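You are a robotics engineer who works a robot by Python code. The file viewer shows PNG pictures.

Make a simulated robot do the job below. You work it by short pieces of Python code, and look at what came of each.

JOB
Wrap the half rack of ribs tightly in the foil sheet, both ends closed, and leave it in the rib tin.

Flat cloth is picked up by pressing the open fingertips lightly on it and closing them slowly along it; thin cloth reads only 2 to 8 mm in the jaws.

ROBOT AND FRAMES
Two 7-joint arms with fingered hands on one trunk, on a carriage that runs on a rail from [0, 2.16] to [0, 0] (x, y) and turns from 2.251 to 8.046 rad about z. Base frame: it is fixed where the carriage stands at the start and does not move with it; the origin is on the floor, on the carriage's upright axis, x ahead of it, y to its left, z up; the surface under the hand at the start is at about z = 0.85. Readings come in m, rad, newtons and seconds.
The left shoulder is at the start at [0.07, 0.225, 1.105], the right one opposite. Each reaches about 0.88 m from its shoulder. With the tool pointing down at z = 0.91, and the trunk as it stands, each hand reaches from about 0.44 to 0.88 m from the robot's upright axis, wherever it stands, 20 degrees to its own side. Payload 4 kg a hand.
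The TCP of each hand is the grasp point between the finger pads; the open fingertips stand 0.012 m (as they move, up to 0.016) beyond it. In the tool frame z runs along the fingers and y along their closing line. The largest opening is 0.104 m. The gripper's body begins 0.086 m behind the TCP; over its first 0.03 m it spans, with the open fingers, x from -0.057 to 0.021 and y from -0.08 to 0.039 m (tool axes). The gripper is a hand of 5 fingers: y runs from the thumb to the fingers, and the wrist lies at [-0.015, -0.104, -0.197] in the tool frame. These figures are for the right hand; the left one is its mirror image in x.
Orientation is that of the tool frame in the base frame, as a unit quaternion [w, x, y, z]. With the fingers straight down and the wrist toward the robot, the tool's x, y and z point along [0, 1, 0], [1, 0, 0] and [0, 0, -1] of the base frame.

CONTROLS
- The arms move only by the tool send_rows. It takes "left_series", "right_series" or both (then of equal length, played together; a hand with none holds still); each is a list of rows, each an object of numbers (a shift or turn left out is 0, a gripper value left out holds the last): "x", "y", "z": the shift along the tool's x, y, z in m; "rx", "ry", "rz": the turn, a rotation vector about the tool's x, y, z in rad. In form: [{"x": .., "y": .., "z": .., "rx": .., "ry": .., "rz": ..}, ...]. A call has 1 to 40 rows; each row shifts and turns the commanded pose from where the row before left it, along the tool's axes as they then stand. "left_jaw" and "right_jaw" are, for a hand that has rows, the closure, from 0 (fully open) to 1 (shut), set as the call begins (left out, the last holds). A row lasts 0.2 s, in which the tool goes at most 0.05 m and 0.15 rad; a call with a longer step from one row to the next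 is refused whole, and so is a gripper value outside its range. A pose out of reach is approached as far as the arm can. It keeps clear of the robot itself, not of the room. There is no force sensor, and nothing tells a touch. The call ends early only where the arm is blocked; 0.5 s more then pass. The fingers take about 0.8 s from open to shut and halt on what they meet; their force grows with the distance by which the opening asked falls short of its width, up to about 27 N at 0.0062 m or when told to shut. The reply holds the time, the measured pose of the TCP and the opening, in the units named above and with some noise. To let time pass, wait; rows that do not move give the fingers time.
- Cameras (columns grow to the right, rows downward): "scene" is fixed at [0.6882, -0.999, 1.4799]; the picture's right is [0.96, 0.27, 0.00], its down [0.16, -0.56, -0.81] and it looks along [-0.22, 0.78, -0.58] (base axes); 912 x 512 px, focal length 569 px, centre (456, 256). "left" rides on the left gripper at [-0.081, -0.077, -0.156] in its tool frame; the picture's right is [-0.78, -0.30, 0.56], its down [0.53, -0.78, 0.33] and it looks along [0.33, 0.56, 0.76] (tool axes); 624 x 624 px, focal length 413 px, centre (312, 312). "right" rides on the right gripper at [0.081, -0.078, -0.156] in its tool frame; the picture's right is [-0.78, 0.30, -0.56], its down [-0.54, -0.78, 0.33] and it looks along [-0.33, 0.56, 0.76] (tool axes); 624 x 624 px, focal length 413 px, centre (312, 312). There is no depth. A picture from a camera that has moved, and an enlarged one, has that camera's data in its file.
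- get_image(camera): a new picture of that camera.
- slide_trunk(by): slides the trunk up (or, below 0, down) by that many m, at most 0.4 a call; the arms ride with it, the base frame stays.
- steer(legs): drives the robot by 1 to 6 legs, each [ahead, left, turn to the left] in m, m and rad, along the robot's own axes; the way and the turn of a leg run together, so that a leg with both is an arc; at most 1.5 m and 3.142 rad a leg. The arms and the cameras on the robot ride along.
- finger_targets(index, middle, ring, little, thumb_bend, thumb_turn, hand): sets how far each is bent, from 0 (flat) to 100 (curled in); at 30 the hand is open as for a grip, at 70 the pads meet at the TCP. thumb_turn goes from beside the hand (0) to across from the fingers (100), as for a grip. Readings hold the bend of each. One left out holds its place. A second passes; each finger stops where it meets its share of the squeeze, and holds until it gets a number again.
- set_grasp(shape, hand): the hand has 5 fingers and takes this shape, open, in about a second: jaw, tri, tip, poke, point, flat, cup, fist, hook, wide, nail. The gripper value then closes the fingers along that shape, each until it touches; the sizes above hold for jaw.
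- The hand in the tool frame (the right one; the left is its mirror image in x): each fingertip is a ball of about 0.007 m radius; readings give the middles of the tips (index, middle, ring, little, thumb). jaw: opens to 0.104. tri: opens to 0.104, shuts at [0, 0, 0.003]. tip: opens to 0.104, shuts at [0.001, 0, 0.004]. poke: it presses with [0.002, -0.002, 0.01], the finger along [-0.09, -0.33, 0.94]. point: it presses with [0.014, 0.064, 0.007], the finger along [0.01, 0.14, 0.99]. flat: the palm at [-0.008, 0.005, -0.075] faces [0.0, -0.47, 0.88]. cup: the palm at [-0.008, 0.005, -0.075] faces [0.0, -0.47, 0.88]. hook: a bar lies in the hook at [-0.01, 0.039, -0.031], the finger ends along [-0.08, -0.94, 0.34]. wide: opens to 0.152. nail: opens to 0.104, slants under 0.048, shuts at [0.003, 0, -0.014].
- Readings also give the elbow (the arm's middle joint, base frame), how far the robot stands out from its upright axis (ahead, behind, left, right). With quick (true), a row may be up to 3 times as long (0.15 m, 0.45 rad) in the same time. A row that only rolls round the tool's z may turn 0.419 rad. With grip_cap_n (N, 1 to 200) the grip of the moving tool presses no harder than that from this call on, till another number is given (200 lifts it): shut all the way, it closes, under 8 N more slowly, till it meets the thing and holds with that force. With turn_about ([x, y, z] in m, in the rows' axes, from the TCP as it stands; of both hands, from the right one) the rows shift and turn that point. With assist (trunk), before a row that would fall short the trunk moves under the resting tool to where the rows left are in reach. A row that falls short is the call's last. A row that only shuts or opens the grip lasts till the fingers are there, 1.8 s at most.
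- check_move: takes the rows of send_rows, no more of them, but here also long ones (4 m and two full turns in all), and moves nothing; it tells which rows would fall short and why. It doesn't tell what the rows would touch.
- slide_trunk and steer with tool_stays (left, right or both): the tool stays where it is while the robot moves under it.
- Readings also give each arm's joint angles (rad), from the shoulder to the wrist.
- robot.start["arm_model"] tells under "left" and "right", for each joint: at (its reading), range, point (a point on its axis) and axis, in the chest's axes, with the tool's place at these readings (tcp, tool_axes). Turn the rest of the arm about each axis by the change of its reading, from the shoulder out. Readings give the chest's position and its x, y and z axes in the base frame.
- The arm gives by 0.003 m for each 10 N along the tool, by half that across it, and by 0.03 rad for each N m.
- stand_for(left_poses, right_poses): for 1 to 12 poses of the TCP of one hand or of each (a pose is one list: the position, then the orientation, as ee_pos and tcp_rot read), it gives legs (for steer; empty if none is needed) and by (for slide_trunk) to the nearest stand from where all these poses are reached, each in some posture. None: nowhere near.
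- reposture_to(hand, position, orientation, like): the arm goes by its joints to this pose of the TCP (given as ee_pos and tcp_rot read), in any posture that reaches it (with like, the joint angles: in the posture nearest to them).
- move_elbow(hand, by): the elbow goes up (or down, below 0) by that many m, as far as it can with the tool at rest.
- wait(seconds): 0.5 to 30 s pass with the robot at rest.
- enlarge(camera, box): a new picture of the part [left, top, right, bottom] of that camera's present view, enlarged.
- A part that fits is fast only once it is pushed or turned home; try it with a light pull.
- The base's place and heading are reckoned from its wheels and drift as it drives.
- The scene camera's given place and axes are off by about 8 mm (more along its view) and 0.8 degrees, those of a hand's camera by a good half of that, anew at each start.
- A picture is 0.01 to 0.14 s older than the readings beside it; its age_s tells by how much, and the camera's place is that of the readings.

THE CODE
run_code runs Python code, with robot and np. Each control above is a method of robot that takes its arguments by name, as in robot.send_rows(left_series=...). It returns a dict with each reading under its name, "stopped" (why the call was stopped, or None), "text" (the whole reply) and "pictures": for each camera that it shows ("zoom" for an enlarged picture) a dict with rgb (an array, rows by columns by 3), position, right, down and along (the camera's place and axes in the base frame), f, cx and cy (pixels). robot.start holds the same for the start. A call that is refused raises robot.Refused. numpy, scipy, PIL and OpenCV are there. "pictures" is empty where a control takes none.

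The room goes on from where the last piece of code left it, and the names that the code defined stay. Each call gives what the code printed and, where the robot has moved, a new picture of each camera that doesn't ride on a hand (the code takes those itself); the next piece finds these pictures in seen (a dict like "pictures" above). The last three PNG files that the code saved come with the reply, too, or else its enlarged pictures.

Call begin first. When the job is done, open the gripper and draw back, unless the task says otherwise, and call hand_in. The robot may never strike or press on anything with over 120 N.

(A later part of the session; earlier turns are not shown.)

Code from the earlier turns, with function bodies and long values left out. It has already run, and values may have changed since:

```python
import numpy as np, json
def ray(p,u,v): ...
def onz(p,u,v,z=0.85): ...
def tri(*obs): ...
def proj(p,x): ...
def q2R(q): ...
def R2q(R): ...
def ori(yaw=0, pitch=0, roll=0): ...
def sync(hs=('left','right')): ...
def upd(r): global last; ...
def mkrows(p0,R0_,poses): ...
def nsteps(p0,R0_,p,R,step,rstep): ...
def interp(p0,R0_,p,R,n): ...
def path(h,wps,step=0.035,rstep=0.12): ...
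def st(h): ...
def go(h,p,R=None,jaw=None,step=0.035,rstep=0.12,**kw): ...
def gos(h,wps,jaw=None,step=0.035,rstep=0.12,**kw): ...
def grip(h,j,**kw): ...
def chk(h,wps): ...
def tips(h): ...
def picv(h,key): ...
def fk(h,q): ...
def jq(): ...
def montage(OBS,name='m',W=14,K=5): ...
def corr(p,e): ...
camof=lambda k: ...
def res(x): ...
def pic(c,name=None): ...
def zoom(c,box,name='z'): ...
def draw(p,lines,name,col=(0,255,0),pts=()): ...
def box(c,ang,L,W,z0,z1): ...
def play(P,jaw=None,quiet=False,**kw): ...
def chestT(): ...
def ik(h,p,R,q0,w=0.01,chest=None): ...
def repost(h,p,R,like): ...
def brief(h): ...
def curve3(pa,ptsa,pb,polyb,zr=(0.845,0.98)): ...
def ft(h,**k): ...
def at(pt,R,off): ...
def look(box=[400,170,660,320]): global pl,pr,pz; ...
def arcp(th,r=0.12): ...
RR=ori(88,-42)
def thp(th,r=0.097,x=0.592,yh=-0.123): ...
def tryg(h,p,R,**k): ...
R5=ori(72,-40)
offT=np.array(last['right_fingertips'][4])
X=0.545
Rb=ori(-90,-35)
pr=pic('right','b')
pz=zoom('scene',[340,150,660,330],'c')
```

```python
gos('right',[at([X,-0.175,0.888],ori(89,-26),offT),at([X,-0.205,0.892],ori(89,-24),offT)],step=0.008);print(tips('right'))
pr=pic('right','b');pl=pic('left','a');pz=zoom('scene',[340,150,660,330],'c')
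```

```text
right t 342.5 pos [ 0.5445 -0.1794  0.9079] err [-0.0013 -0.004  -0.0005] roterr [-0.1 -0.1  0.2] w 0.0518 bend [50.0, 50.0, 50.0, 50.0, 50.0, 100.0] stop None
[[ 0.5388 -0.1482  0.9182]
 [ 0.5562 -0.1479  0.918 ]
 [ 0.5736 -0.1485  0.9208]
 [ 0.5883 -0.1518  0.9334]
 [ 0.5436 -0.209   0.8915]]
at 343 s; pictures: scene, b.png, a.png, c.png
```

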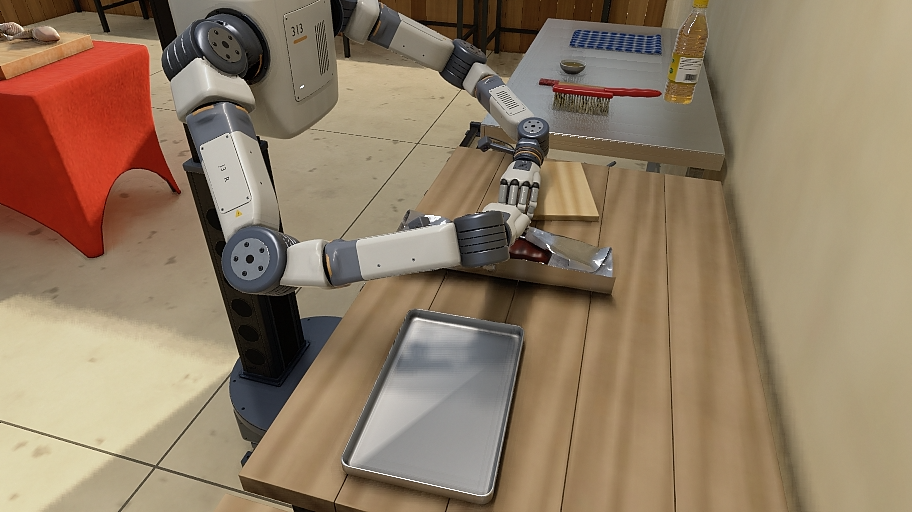

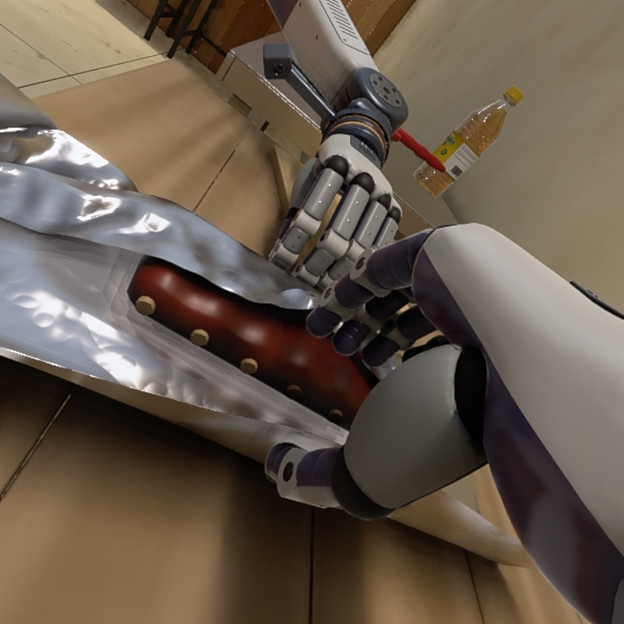

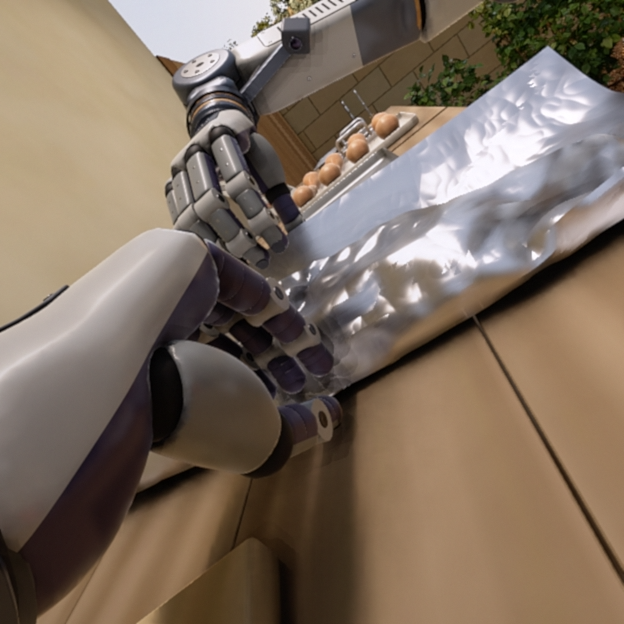

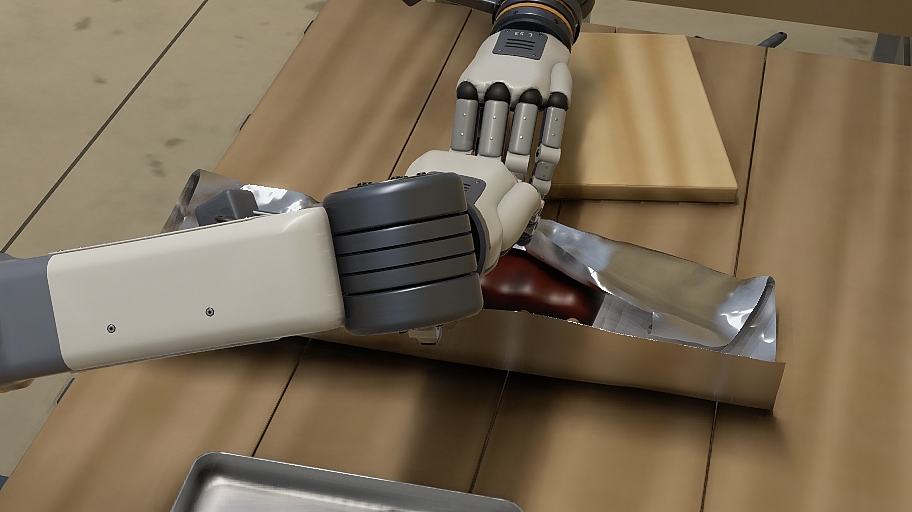

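```python
curve3(pr,[(5,349),(100,380),(200,404),(280,425)],pl,[(548,46),(460,113),(380,172),(290,232)],(0.87,0.95))
go('right',[X,-0.196,0.889],ori(89,-24),step=0.008)
pr=pic('right','a')
grip('right',1.0,grip_cap_n=10);print(tips('right'))
pr=pic('right','b');pl=pic('left','c')
```

```text
(5, 349) [ 0.4406 -0.2246  0.9015] 0.1
(100, 380) [ 0.4661 -0.2214  0.903 ] 0.2
(200, 404) [ 0.4973 -0.2154  0.9065] 0.2
(280, 425) [ 0.5279 -0.2104  0.91  ] 0.1
right t 343.7 pos [ 0.544  -0.2002  0.8876] err [-0.001  -0.0042 -0.0014] roterr [-0.2 -0.1  0.2] w 0.0518 bend [50.0, 50.0, 50.0, 50.0, 50.0, 100.0] stop None
right t 346.1 pos [ 0.5441 -0.1997  0.888 ] err [-0.0009 -0.0037 -0.001 ] roterr [-0.1  0.1  0.1] w 0.0 bend [69.0, 71.0, 72.0, 72.0, 70.0, 100.0] stop None
[[ 0.5375 -0.1929  0.8848]
 [ 0.5546 -0.197   0.8834]
 [ 0.5724 -0.1995  0.8886]
 [ 0.5865 -0.2041  0.8995]
 [ 0.5438 -0.2051  0.8804]]
at 347 s; pictures: scene, a.png, b.png, c.png
```

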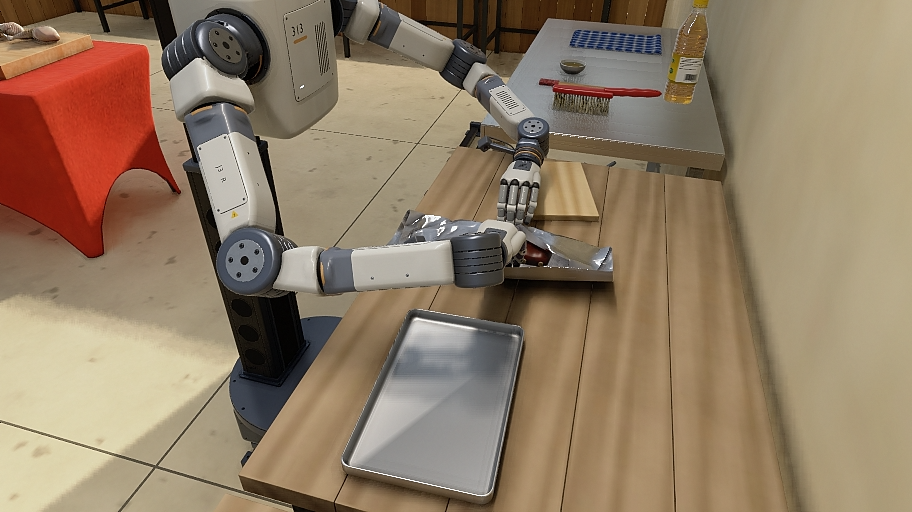

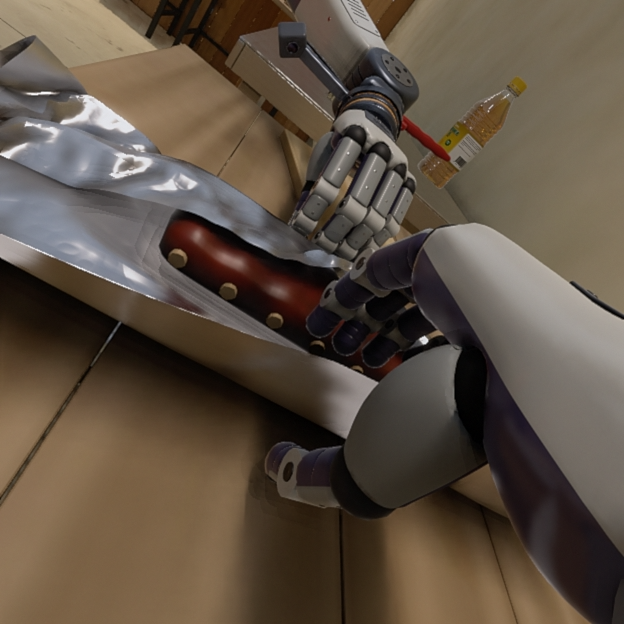

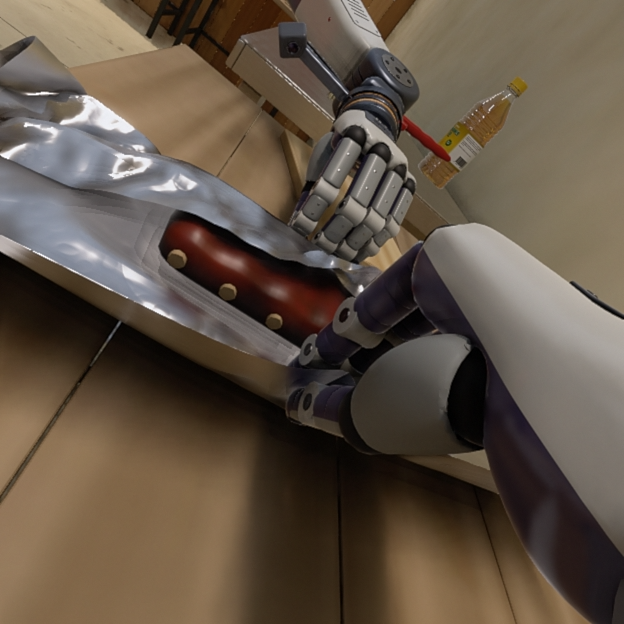

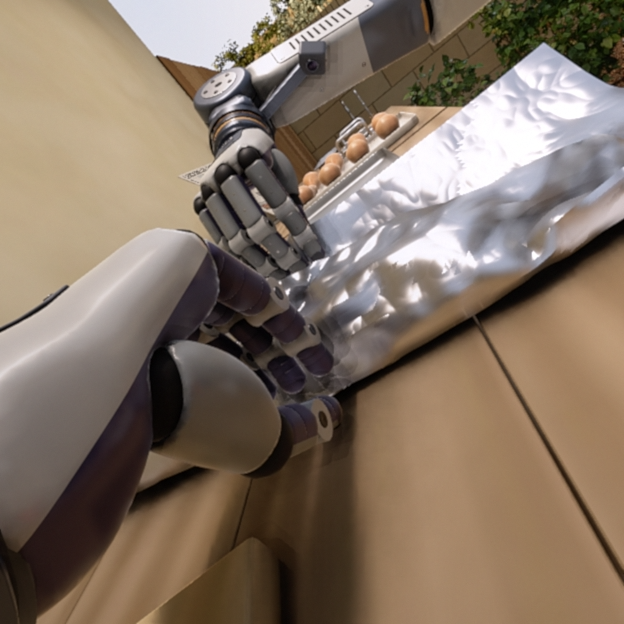

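```python
def pp(y,z,p): return at([X,y,z],ori(89,p),np.array([0,0,0.004]))
gos('right',[pp(-0.196,0.898,-26),pp(-0.188,0.916,-26),pp(-0.160,0.931,-12)],step=0.007);print(tips('right')[[0,4]])
pr=pic('right','b');pl=pic('left','a');pz=zoom('scene',[340,150,660,330],'c')
```

```text
right t 349.3 pos [ 0.543  -0.165   0.9339] err [-0.002  -0.0042 -0.001 ] roterr [-0.1 -0.   0. ] w 0.0 bend [69.0, 71.0, 72.0, 72.0, 70.0, 100.0] stop None
[[ 0.536  -0.1603  0.9305]
 [ 0.5435 -0.1712  0.9288]]
at 350 s; pictures: scene, b.png, a.png, c.png
```

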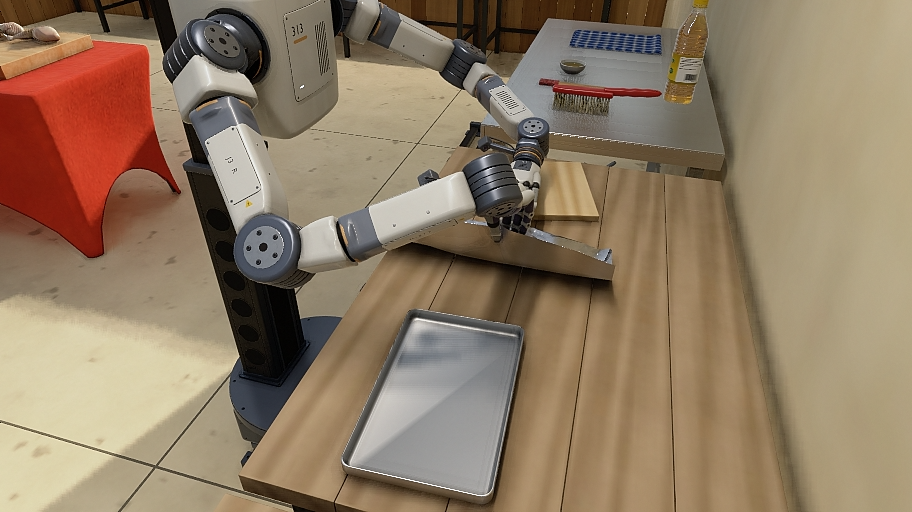

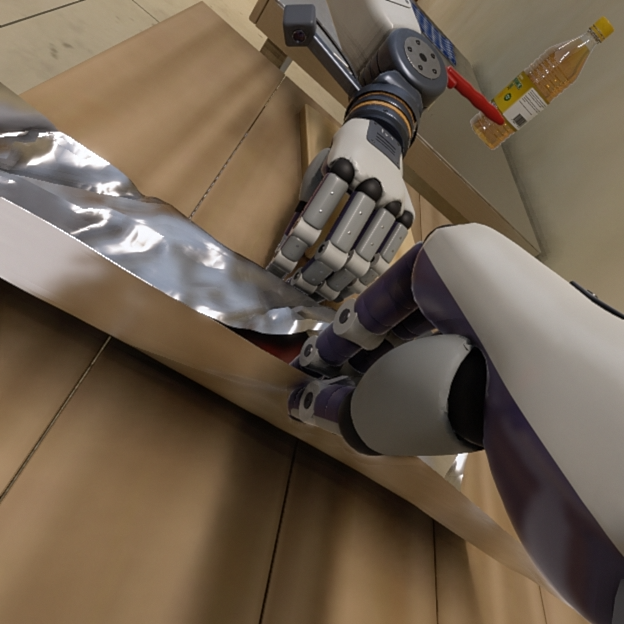

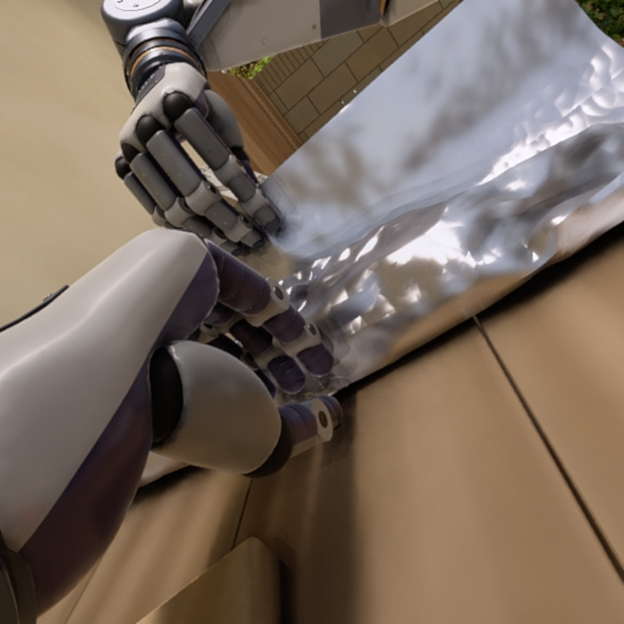

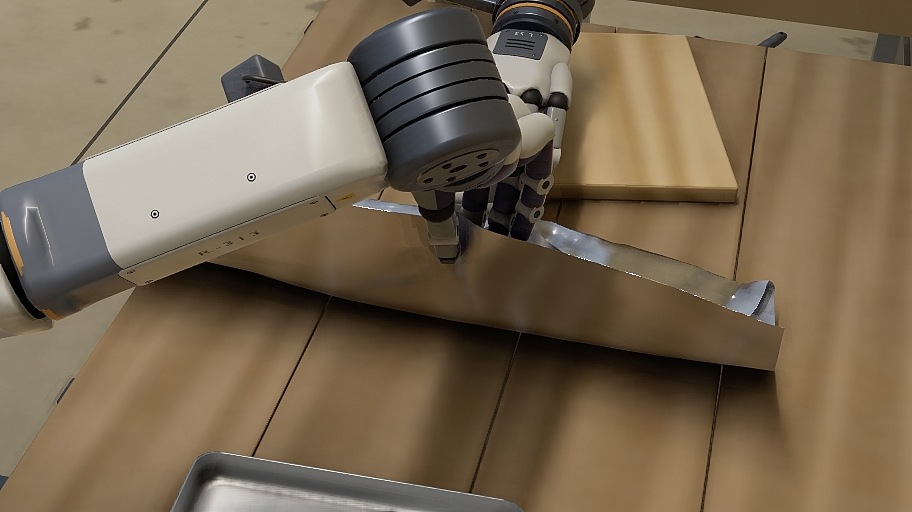

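```python
gos('right',[pp(-0.135,0.935,0),pp(-0.118,0.930,5)],step=0.007);print(tips('right')[[0,4]])
pz=zoom('scene',[340,150,660,330],'a')
gos('left',[([0.535,-0.005,0.885],Rb),([0.55,0.10,0.95],ori(-80,-25))],step=0.025,quiet=True)
r=chk('right',[pp(-0.10,0.92,14),pp(-0.088,0.909,22)])
pl=pic('left','b');pr=pic('right','c')
```

```text
right t 351.8 pos [ 0.544  -0.1208  0.9329] err [-0.001  -0.0031 -0.0011] roterr [ 0. -0.  0.] w 0.0 bend [69.0, 71.0, 72.0, 72.0, 70.0, 100.0] stop None
[[ 0.537  -0.1173  0.9283]
 [ 0.5445 -0.1282  0.9298]]
every row is in reach
right fingertips at the last pose, as now bent (base frame): [[0.537, -0.088, 0.907], [0.554, -0.091, 0.907], [0.572, -0.091, 0.912], [0.587, -0.085, 0.923], [0.544, -0.098, 0.911]]
at 355 s; pictures: scene, a.png, b.png, c.png
```

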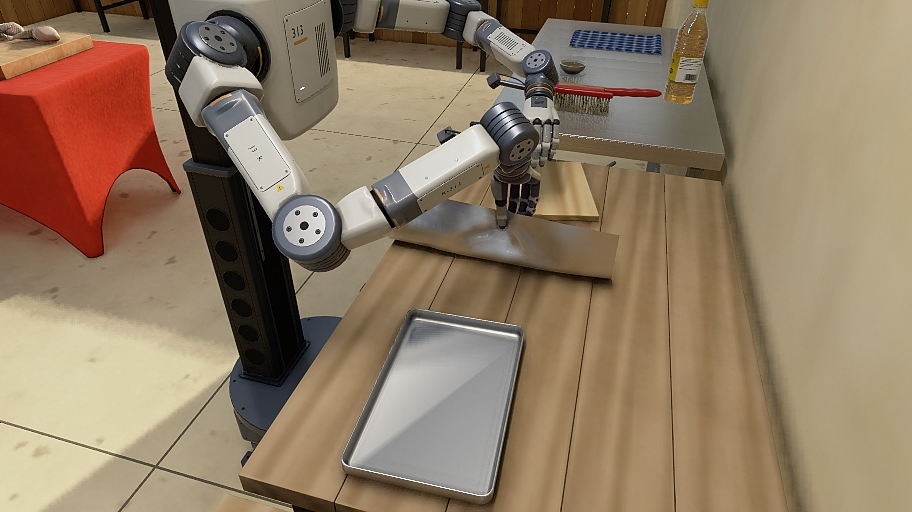

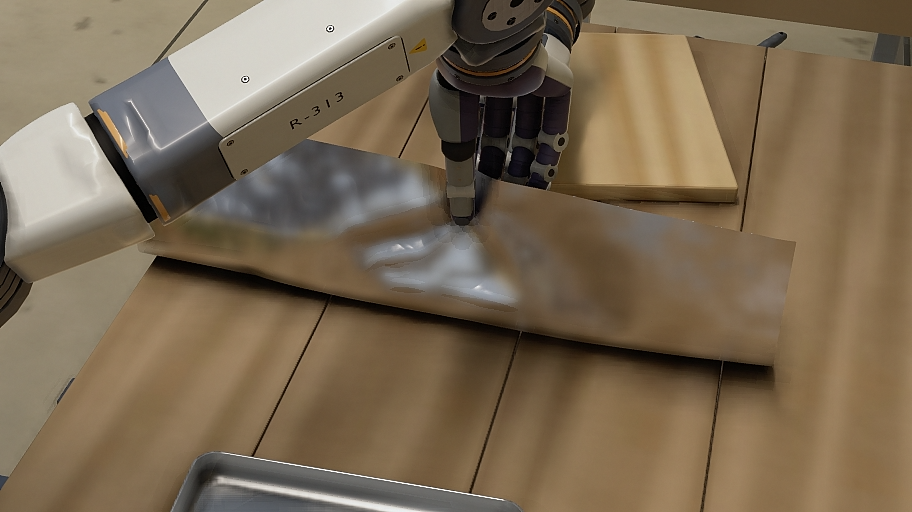

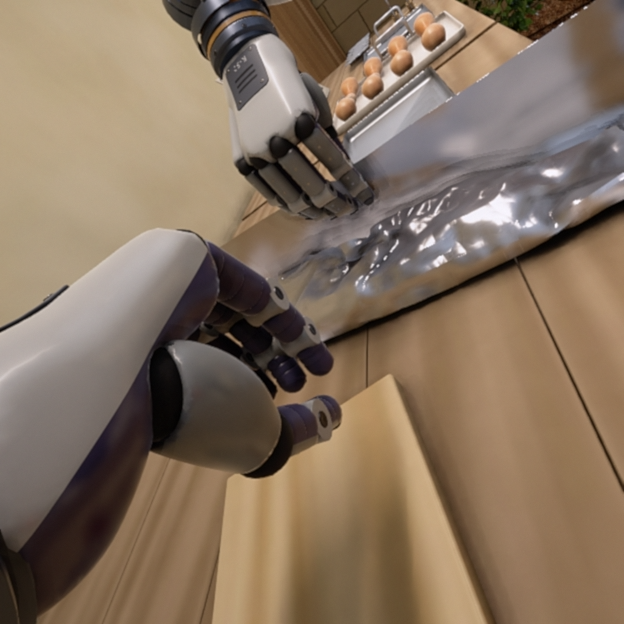

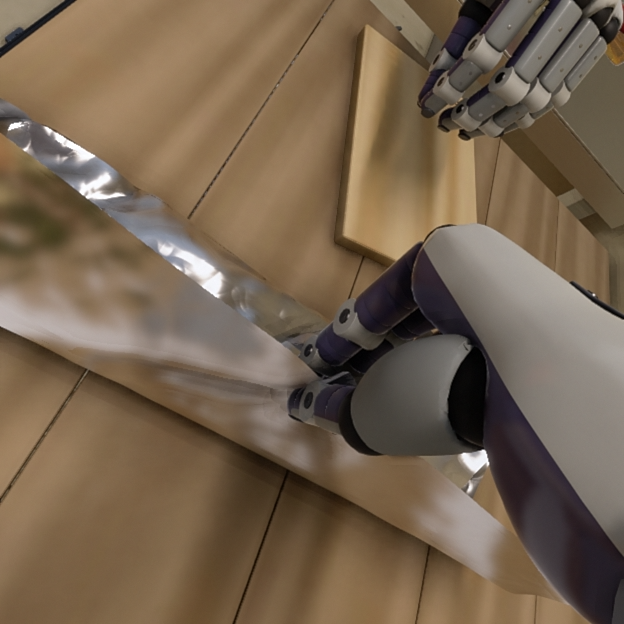

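```python
print([onz(pz,*uv,0.862) for uv in [(150,253),(330,297),(520,331),(720,360),(772,365)]])
go('left',[0.60,0.13,0.95],ori(-75,-25),quiet=True)
gos('right',[pp(-0.101,0.921,14),pp(-0.089,0.909,22)],step=0.006);print(tips('right')[[0,4]])
pz=zoom('scene',[340,150,660,330],'a');pl=pic('left','b');pr=pic('right','c')
```

```text
[array([ 0.3312, -0.1366,  0.862 ]), array([ 0.4636, -0.1517,  0.862 ]), array([ 0.5911, -0.1534,  0.862 ]), array([ 0.7175, -0.1479,  0.862 ]), array([ 0.7494, -0.1439,  0.862 ])]
right t 357.5 pos [ 0.544  -0.0914  0.913 ] err [-0.001  -0.0039  0.0003] roterr [0.  0.1 0.3] w 0.0 bend [69.0, 71.0, 72.0, 72.0, 70.0, 100.0] stop None
[[ 0.537  -0.0894  0.907 ]
 [ 0.5444 -0.0994  0.9122]]
at 358 s; pictures: scene, a.png, b.png, c.png
```

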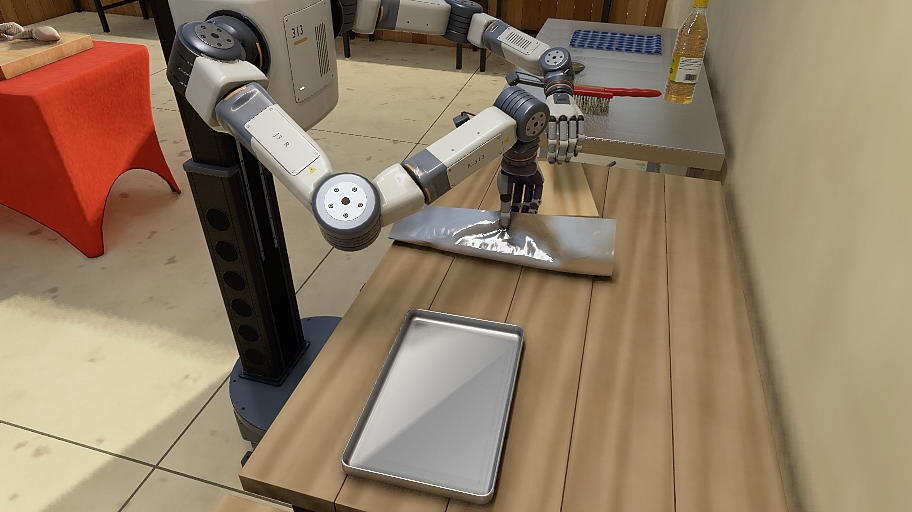

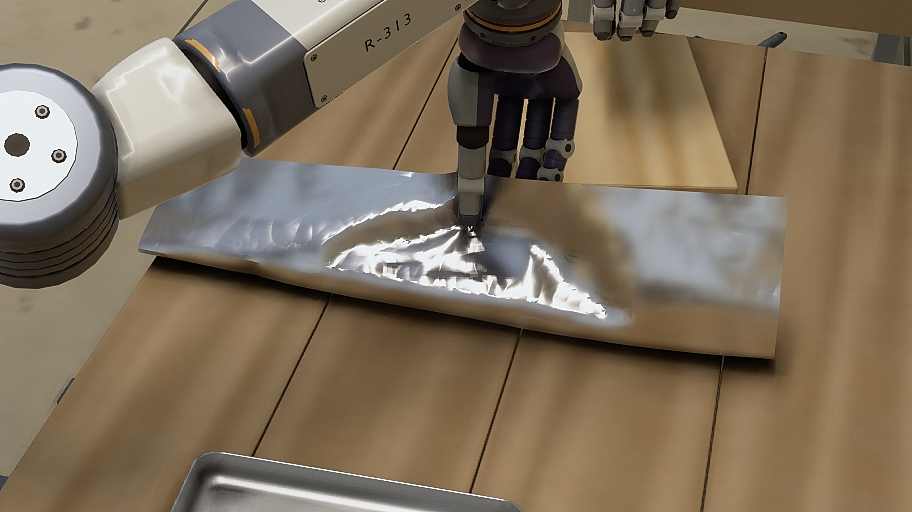

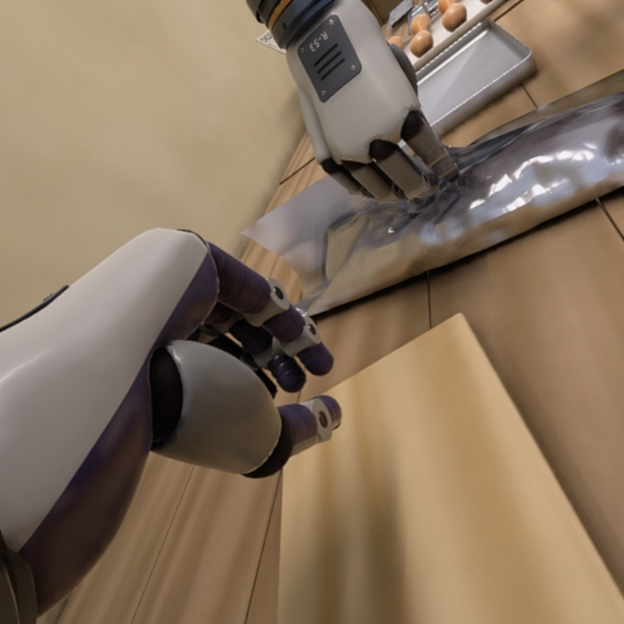

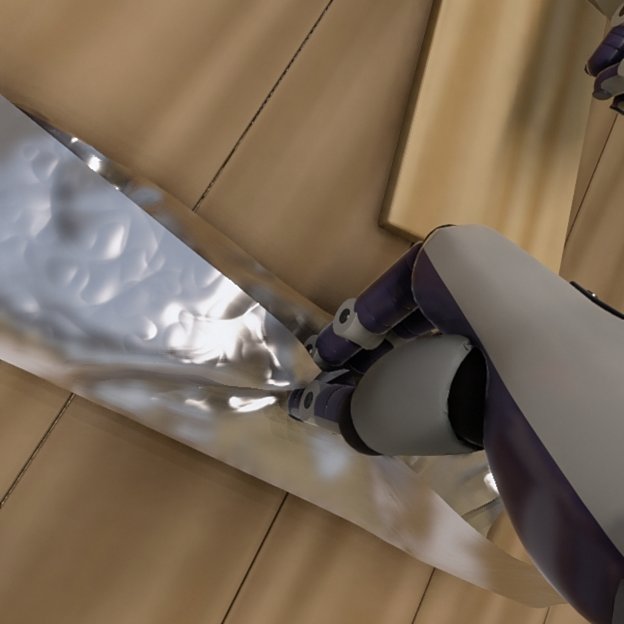

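```python
print(tri((pz,786,197),(pl,243,233)))
curve3(pl,[(270,213),(300,194),(325,178),(470,146),(520,125),(570,100),(620,73)],pz,[(243,156),(350,167),(440,174),(520,180),(620,186),(700,191),(786,197)],(0.88,0.97))
curve3(pr,[(5,98),(100,178),(200,258),(280,322)],pz,[(243,156),(350,167),(440,174),(520,180),(620,186),(700,191),(786,197)],(0.88,0.97))
print([onz(pz,*uv,0.862) for uv in [(140,250),(330,294),(520,327),(720,354),(772,358)]])
print([onz(pl,*uv,0.862) for uv in [(310,316),(430,269),(600,197)]])
```

```text
(array([ 0.7393, -0.105 ,  0.9608]), [0.0, 0.0])
(270, 213) [ 0.702 -0.11   0.96 ] 0.5
(300, 194) [ 0.6642 -0.1119  0.9575] 0.3
(325, 178) [ 0.6353 -0.114   0.9555] 0.8
(470, 146) [ 0.5157 -0.0775  0.9225] 0.7
(520, 125) [ 0.4822 -0.0734  0.918 ] 0.2
(570, 100) [ 0.4514 -0.0732  0.915 ] 0.3
(620, 73) [ 0.4235 -0.0729  0.9135] 0.0
(5, 98) [ 0.3861 -0.0556  0.901 ] 0.1
(100, 178) [ 0.427  -0.0632  0.908 ] 0.2
(200, 258) [ 0.4728 -0.0702  0.915 ] 0.2
(280, 322) [ 0.5126 -0.0764  0.922 ] 0.2
[array([ 0.3233, -0.1351,  0.862 ]), array([ 0.4627, -0.1484,  0.862 ]), array([ 0.5903, -0.1491,  0.862 ]), array([ 0.717 , -0.1416,  0.862 ]), array([ 0.749 , -0.1365,  0.862 ])]
[array([ 0.7198, -0.0593,  0.862 ]), array([ 0.5831, -0.0428,  0.862 ]), array([ 0.4604, -0.0337,  0.862 ])]
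at 358 s; pictures: none, as the robot has not moved
```

```python
def offth(j): return np.array([0,-(0.007+0.0535*(1-j)),0.003])
for j,p,y,z in [(0.85,12,-0.096,0.909),(0.68,-3,-0.097,0.905),(0.5,-24,-0.098,0.900)]:
    gos('right',[at([X,y,z],ori(89,p),offth(j))],jaw=j,rstep=0.09,step=0.01,quiet=True);print(tips('right')[[0,4]])
pz=zoom('scene',[340,150,660,330],'a');pl=pic('left','b');pr=pic('right','c')
```

```text
[[ 0.5376 -0.0715  0.9014]
 [ 0.5431 -0.102   0.9089]]
[[ 0.5397 -0.0539  0.9067]
 [ 0.5444 -0.1019  0.9044]]
[[ 0.5384 -0.041   0.9261]
 [ 0.5436 -0.1031  0.8994]]
at 361 s; pictures: scene, a.png, b.png, c.png
```

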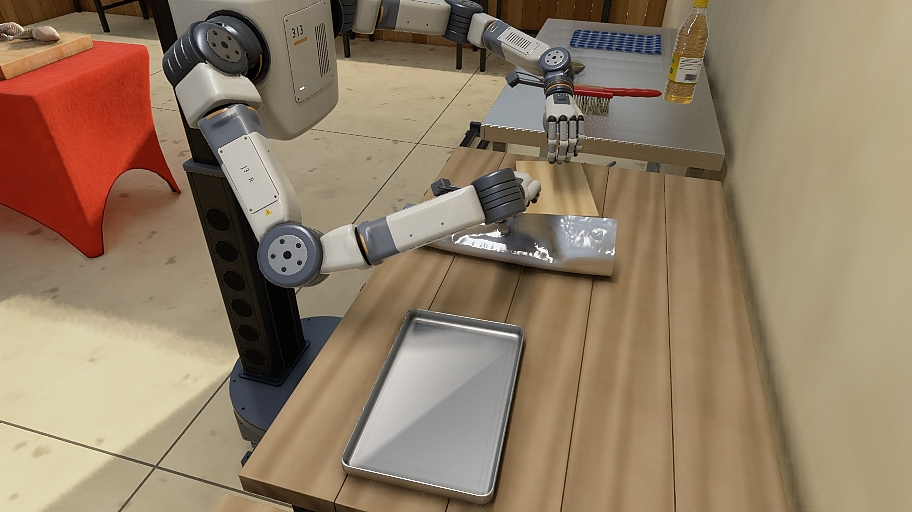

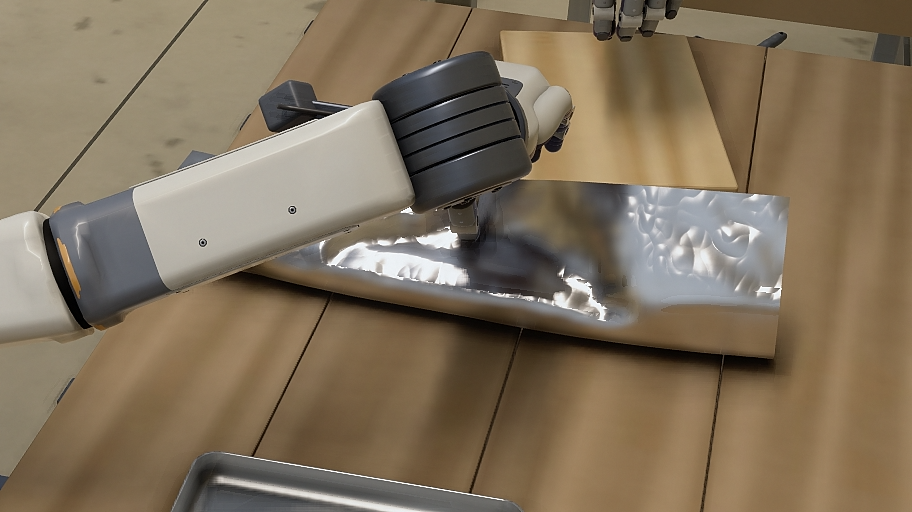

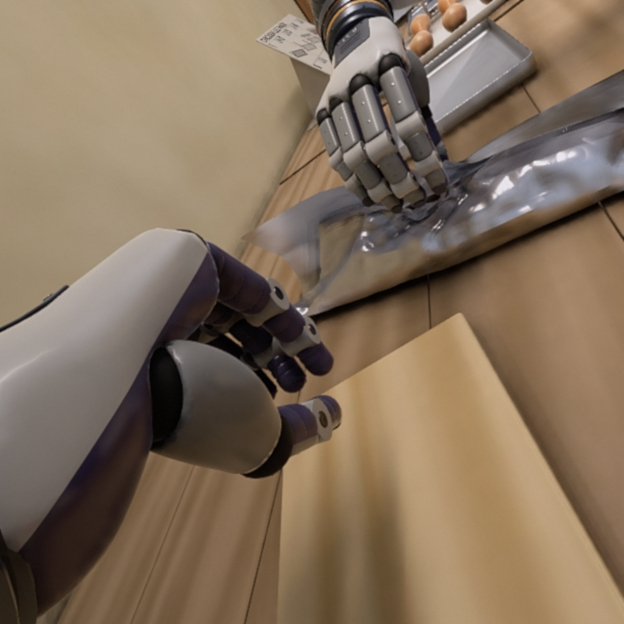

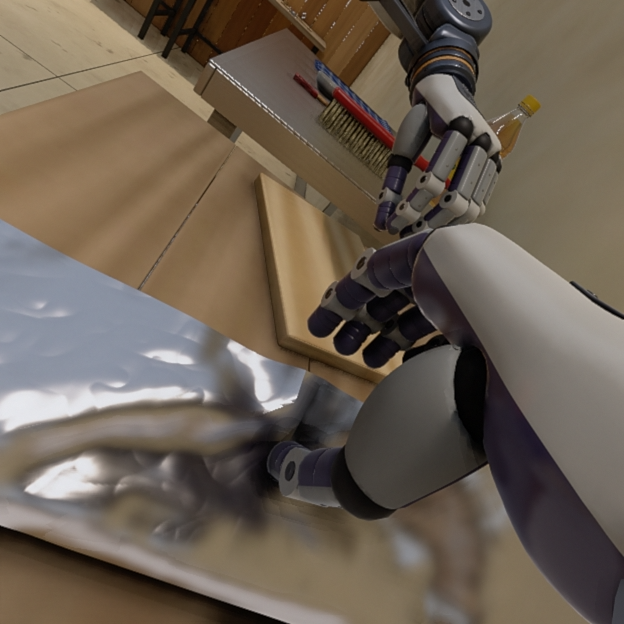

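```python
Rl=ori(-72,0);offF=np.array([0.002,0.044,0.004])
wps=[([0.66,0.02,1.03],ori(-72,-5)),at([0.69,-0.16,1.0],Rl,offF),at([0.69,-0.165,0.925],Rl,offF),at([0.69,-0.135,0.922],Rl,offF),at([0.69,-0.11,0.905],Rl,offF),at([0.69,-0.10,0.866],Rl,offF)]
r=chk('left',wps)
if 'every row' in r['text']:
    gos('left',wps[:2],jaw=0.3,quiet=True);gos('left',wps[2:3],step=0.015);print(tips('left'))
pz=zoom('scene',[440,150,700,300],'a');pl=pic('left','b')
```

```text
every row is in reach
left fingertips at the last pose, as now bent (base frame): [[0.672, -0.072, 0.865], [0.688, -0.067, 0.865], [0.704, -0.063, 0.869], [0.719, -0.06, 0.881], [0.671, -0.048, 0.866]]
left t 365.7 pos [ 0.6729 -0.124   0.9279] err [-0.0016 -0.0002 -0.0011] roterr [-0.2  0.5  0.3] w 0.073 bend [42.0, 42.0, 42.0, 43.0, 42.0, 99.0] stop None
[[ 0.6806 -0.167   0.924 ]
 [ 0.6971 -0.1627  0.9239]
 [ 0.7114 -0.158   0.9282]
 [ 0.7267 -0.1523  0.9412]
 [ 0.6589 -0.0812  0.9252]]
at 366 s; pictures: scene, a.png, b.png
```

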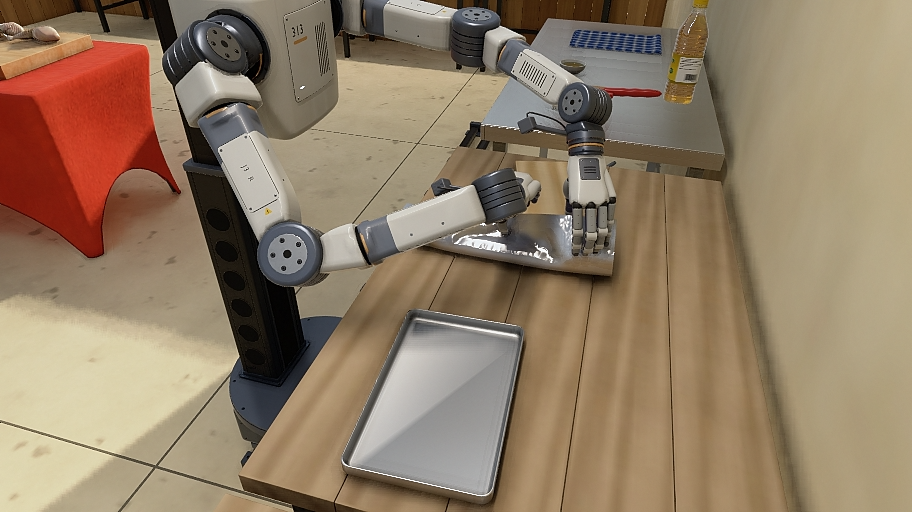

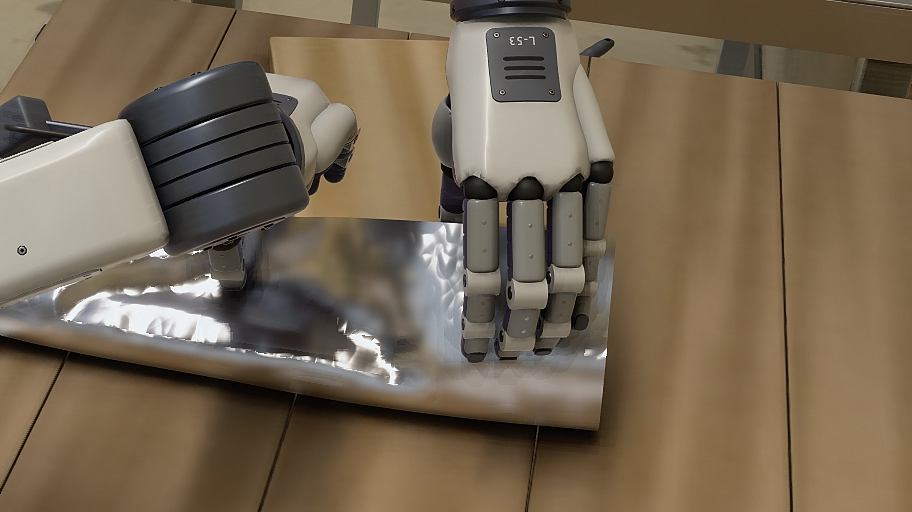

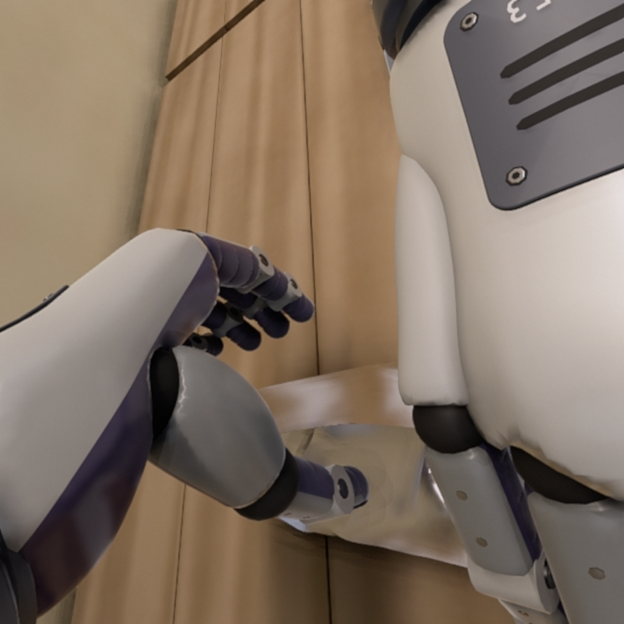

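```python
gos('left',[at([0.69,-0.135,0.922],Rl,offF),at([0.69,-0.108,0.908],Rl,offF),at([0.69,-0.097,0.888],Rl,offF)],step=0.008);
pz=zoom('scene',[440,150,700,300],'a')
gos('left',[at([0.69,-0.096,0.866],Rl,offF)],step=0.006);print(tips('left'))
pz=zoom('scene',[440,150,700,300],'b');pl=pic('left','c')
```

```text
left t 368.2 pos [ 0.6739 -0.0571  0.8918] err [-0.0006 -0.0013 -0.0002] roterr [-0.2  0.5  0.2] w 0.073 bend [42.0, 42.0, 42.0, 43.0, 42.0, 99.0] stop None
left t 369.5 pos [ 0.6732 -0.0562  0.8698] err [-0.0013 -0.0014 -0.0002] roterr [-0.2  0.5  0.3] w 0.073 bend [42.0, 42.0, 42.0, 43.0, 42.0, 99.0] stop None
[[ 0.6809 -0.0992  0.8659]
 [ 0.6974 -0.0949  0.8658]
 [ 0.7117 -0.0902  0.8701]
 [ 0.727  -0.0845  0.8831]
 [ 0.6592 -0.0134  0.8671]]
at 370 s; pictures: scene, a.png, b.png, c.png
```

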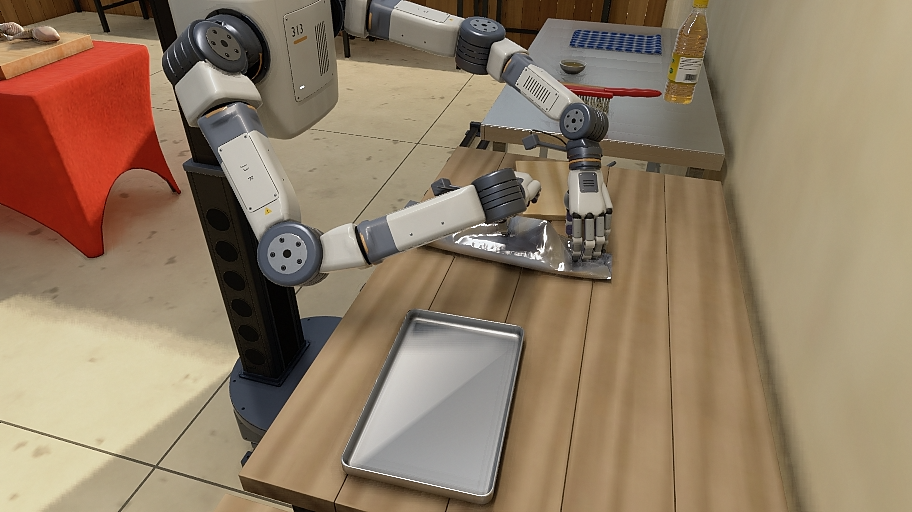

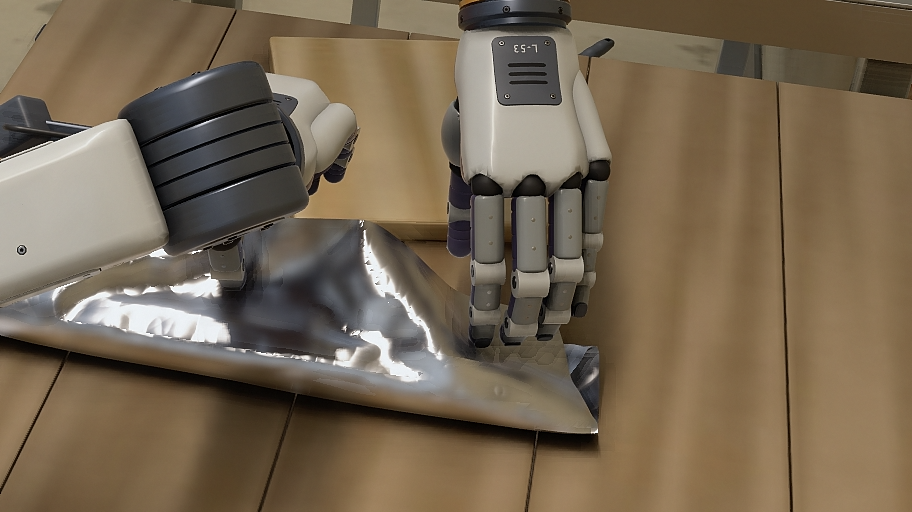

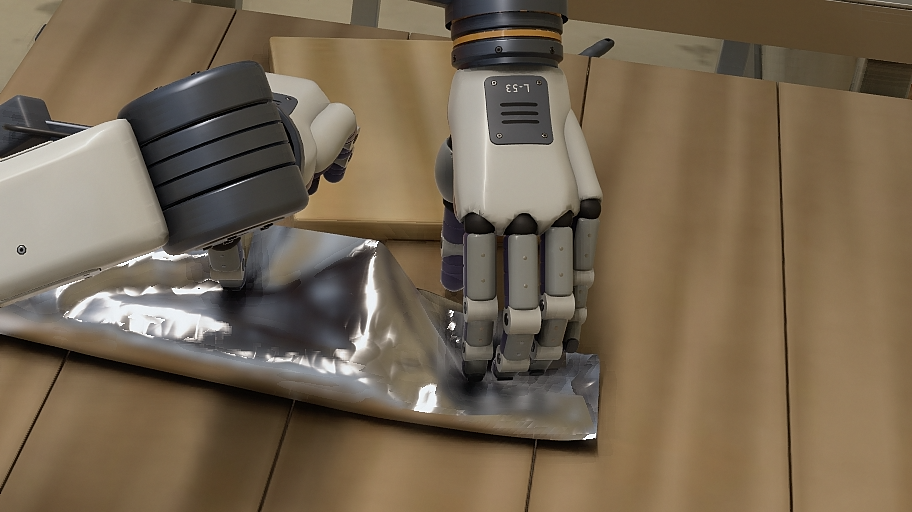

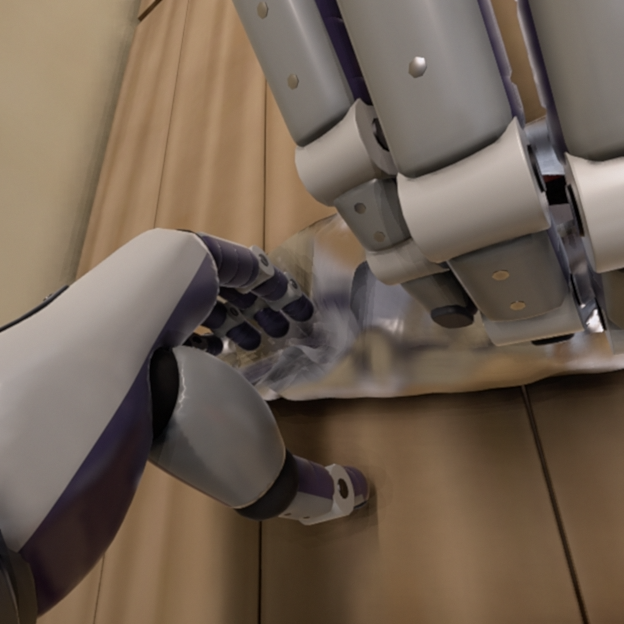

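```python
go('left',*at([0.69,-0.096,0.8625],Rl,offF),quiet=True);brief('left')
upd(robot.wait(seconds=1))
go('left',*at([0.69,-0.098,0.89],Rl,offF),step=0.01,quiet=True)
pz=zoom('scene',[440,150,700,300],'a')
gos('left',[at([0.697,-0.132,0.89],Rl,offF),at([0.697,-0.134,0.862],Rl,offF)],step=0.01,quiet=True);brief('left')
pz=zoom('scene',[440,150,700,300],'b')
go('left',*at([0.697,-0.13,0.90],Rl,offF),step=0.01,quiet=True)
pz=zoom('scene',[440,150,700,300],'c')
```

```text
cmd [ 0.6745 -0.0548  0.8665] err [-0.0016 -0.0023 -0.0022] rot [-0.3  0.4  0.2] w 0.073 tipz [0.8605 0.8603 0.8646 0.8775 0.8616] [42.0, 42.0, 42.0, 43.0, 42.0, 99.0]
cmd [ 0.6815 -0.0928  0.866 ] err [ 0.0005 -0.0008  0.0005] rot [-0.2  0.5  0.2] w 0.073 tipz [0.8626 0.8625 0.8668 0.8798 0.8638] [42.0, 42.0, 42.0, 43.0, 42.0, 99.0]
at 376 s; pictures: scene, a.png, b.png, c.png
```

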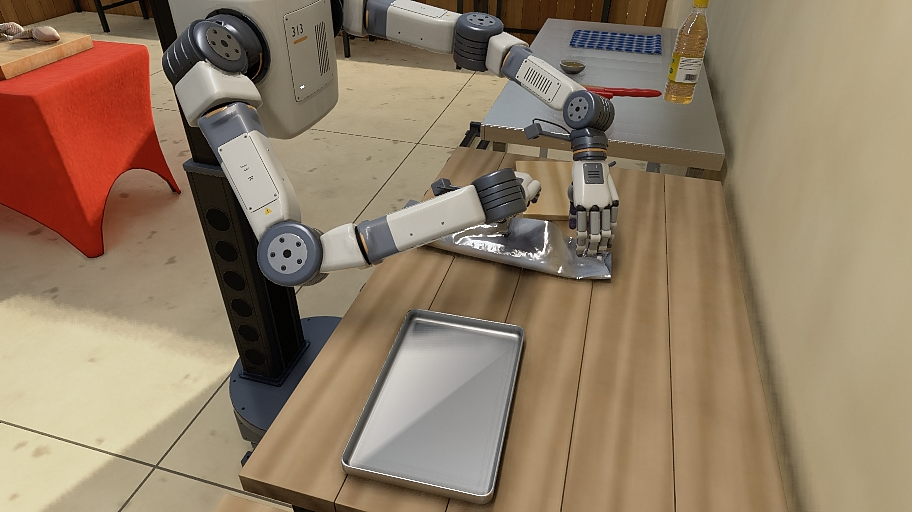

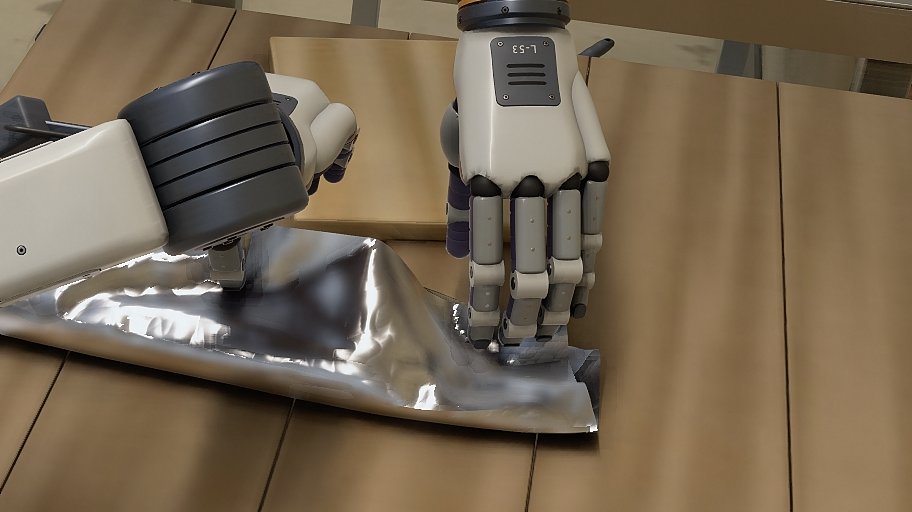

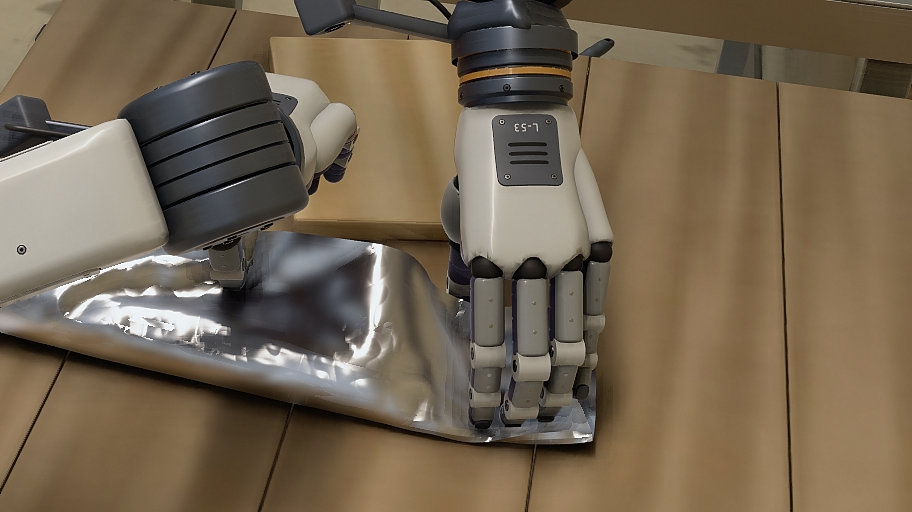

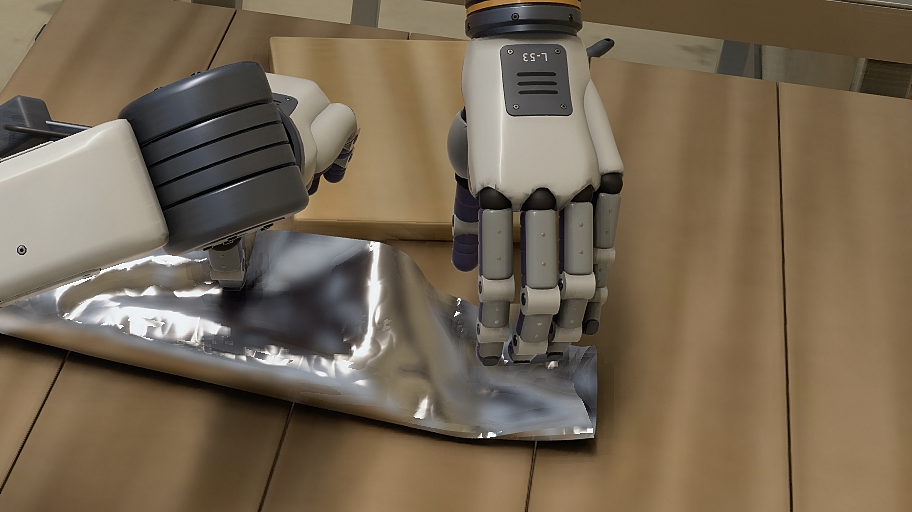

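```python
gos('left',[([0.68,-0.04,0.96],ori(-72,0)),([0.66,0.10,1.0],ori(-72,-5)),([0.42,0.08,1.02],ori(-88,0)),([0.40,-0.02,1.0],ori(-90,0))],quiet=True)
pl=pic('left','a');pr=pic('right','b');pz=zoom('scene',[340,150,660,330],'c')
```

```text
at 380 s; pictures: scene, a.png, b.png, c.png
```

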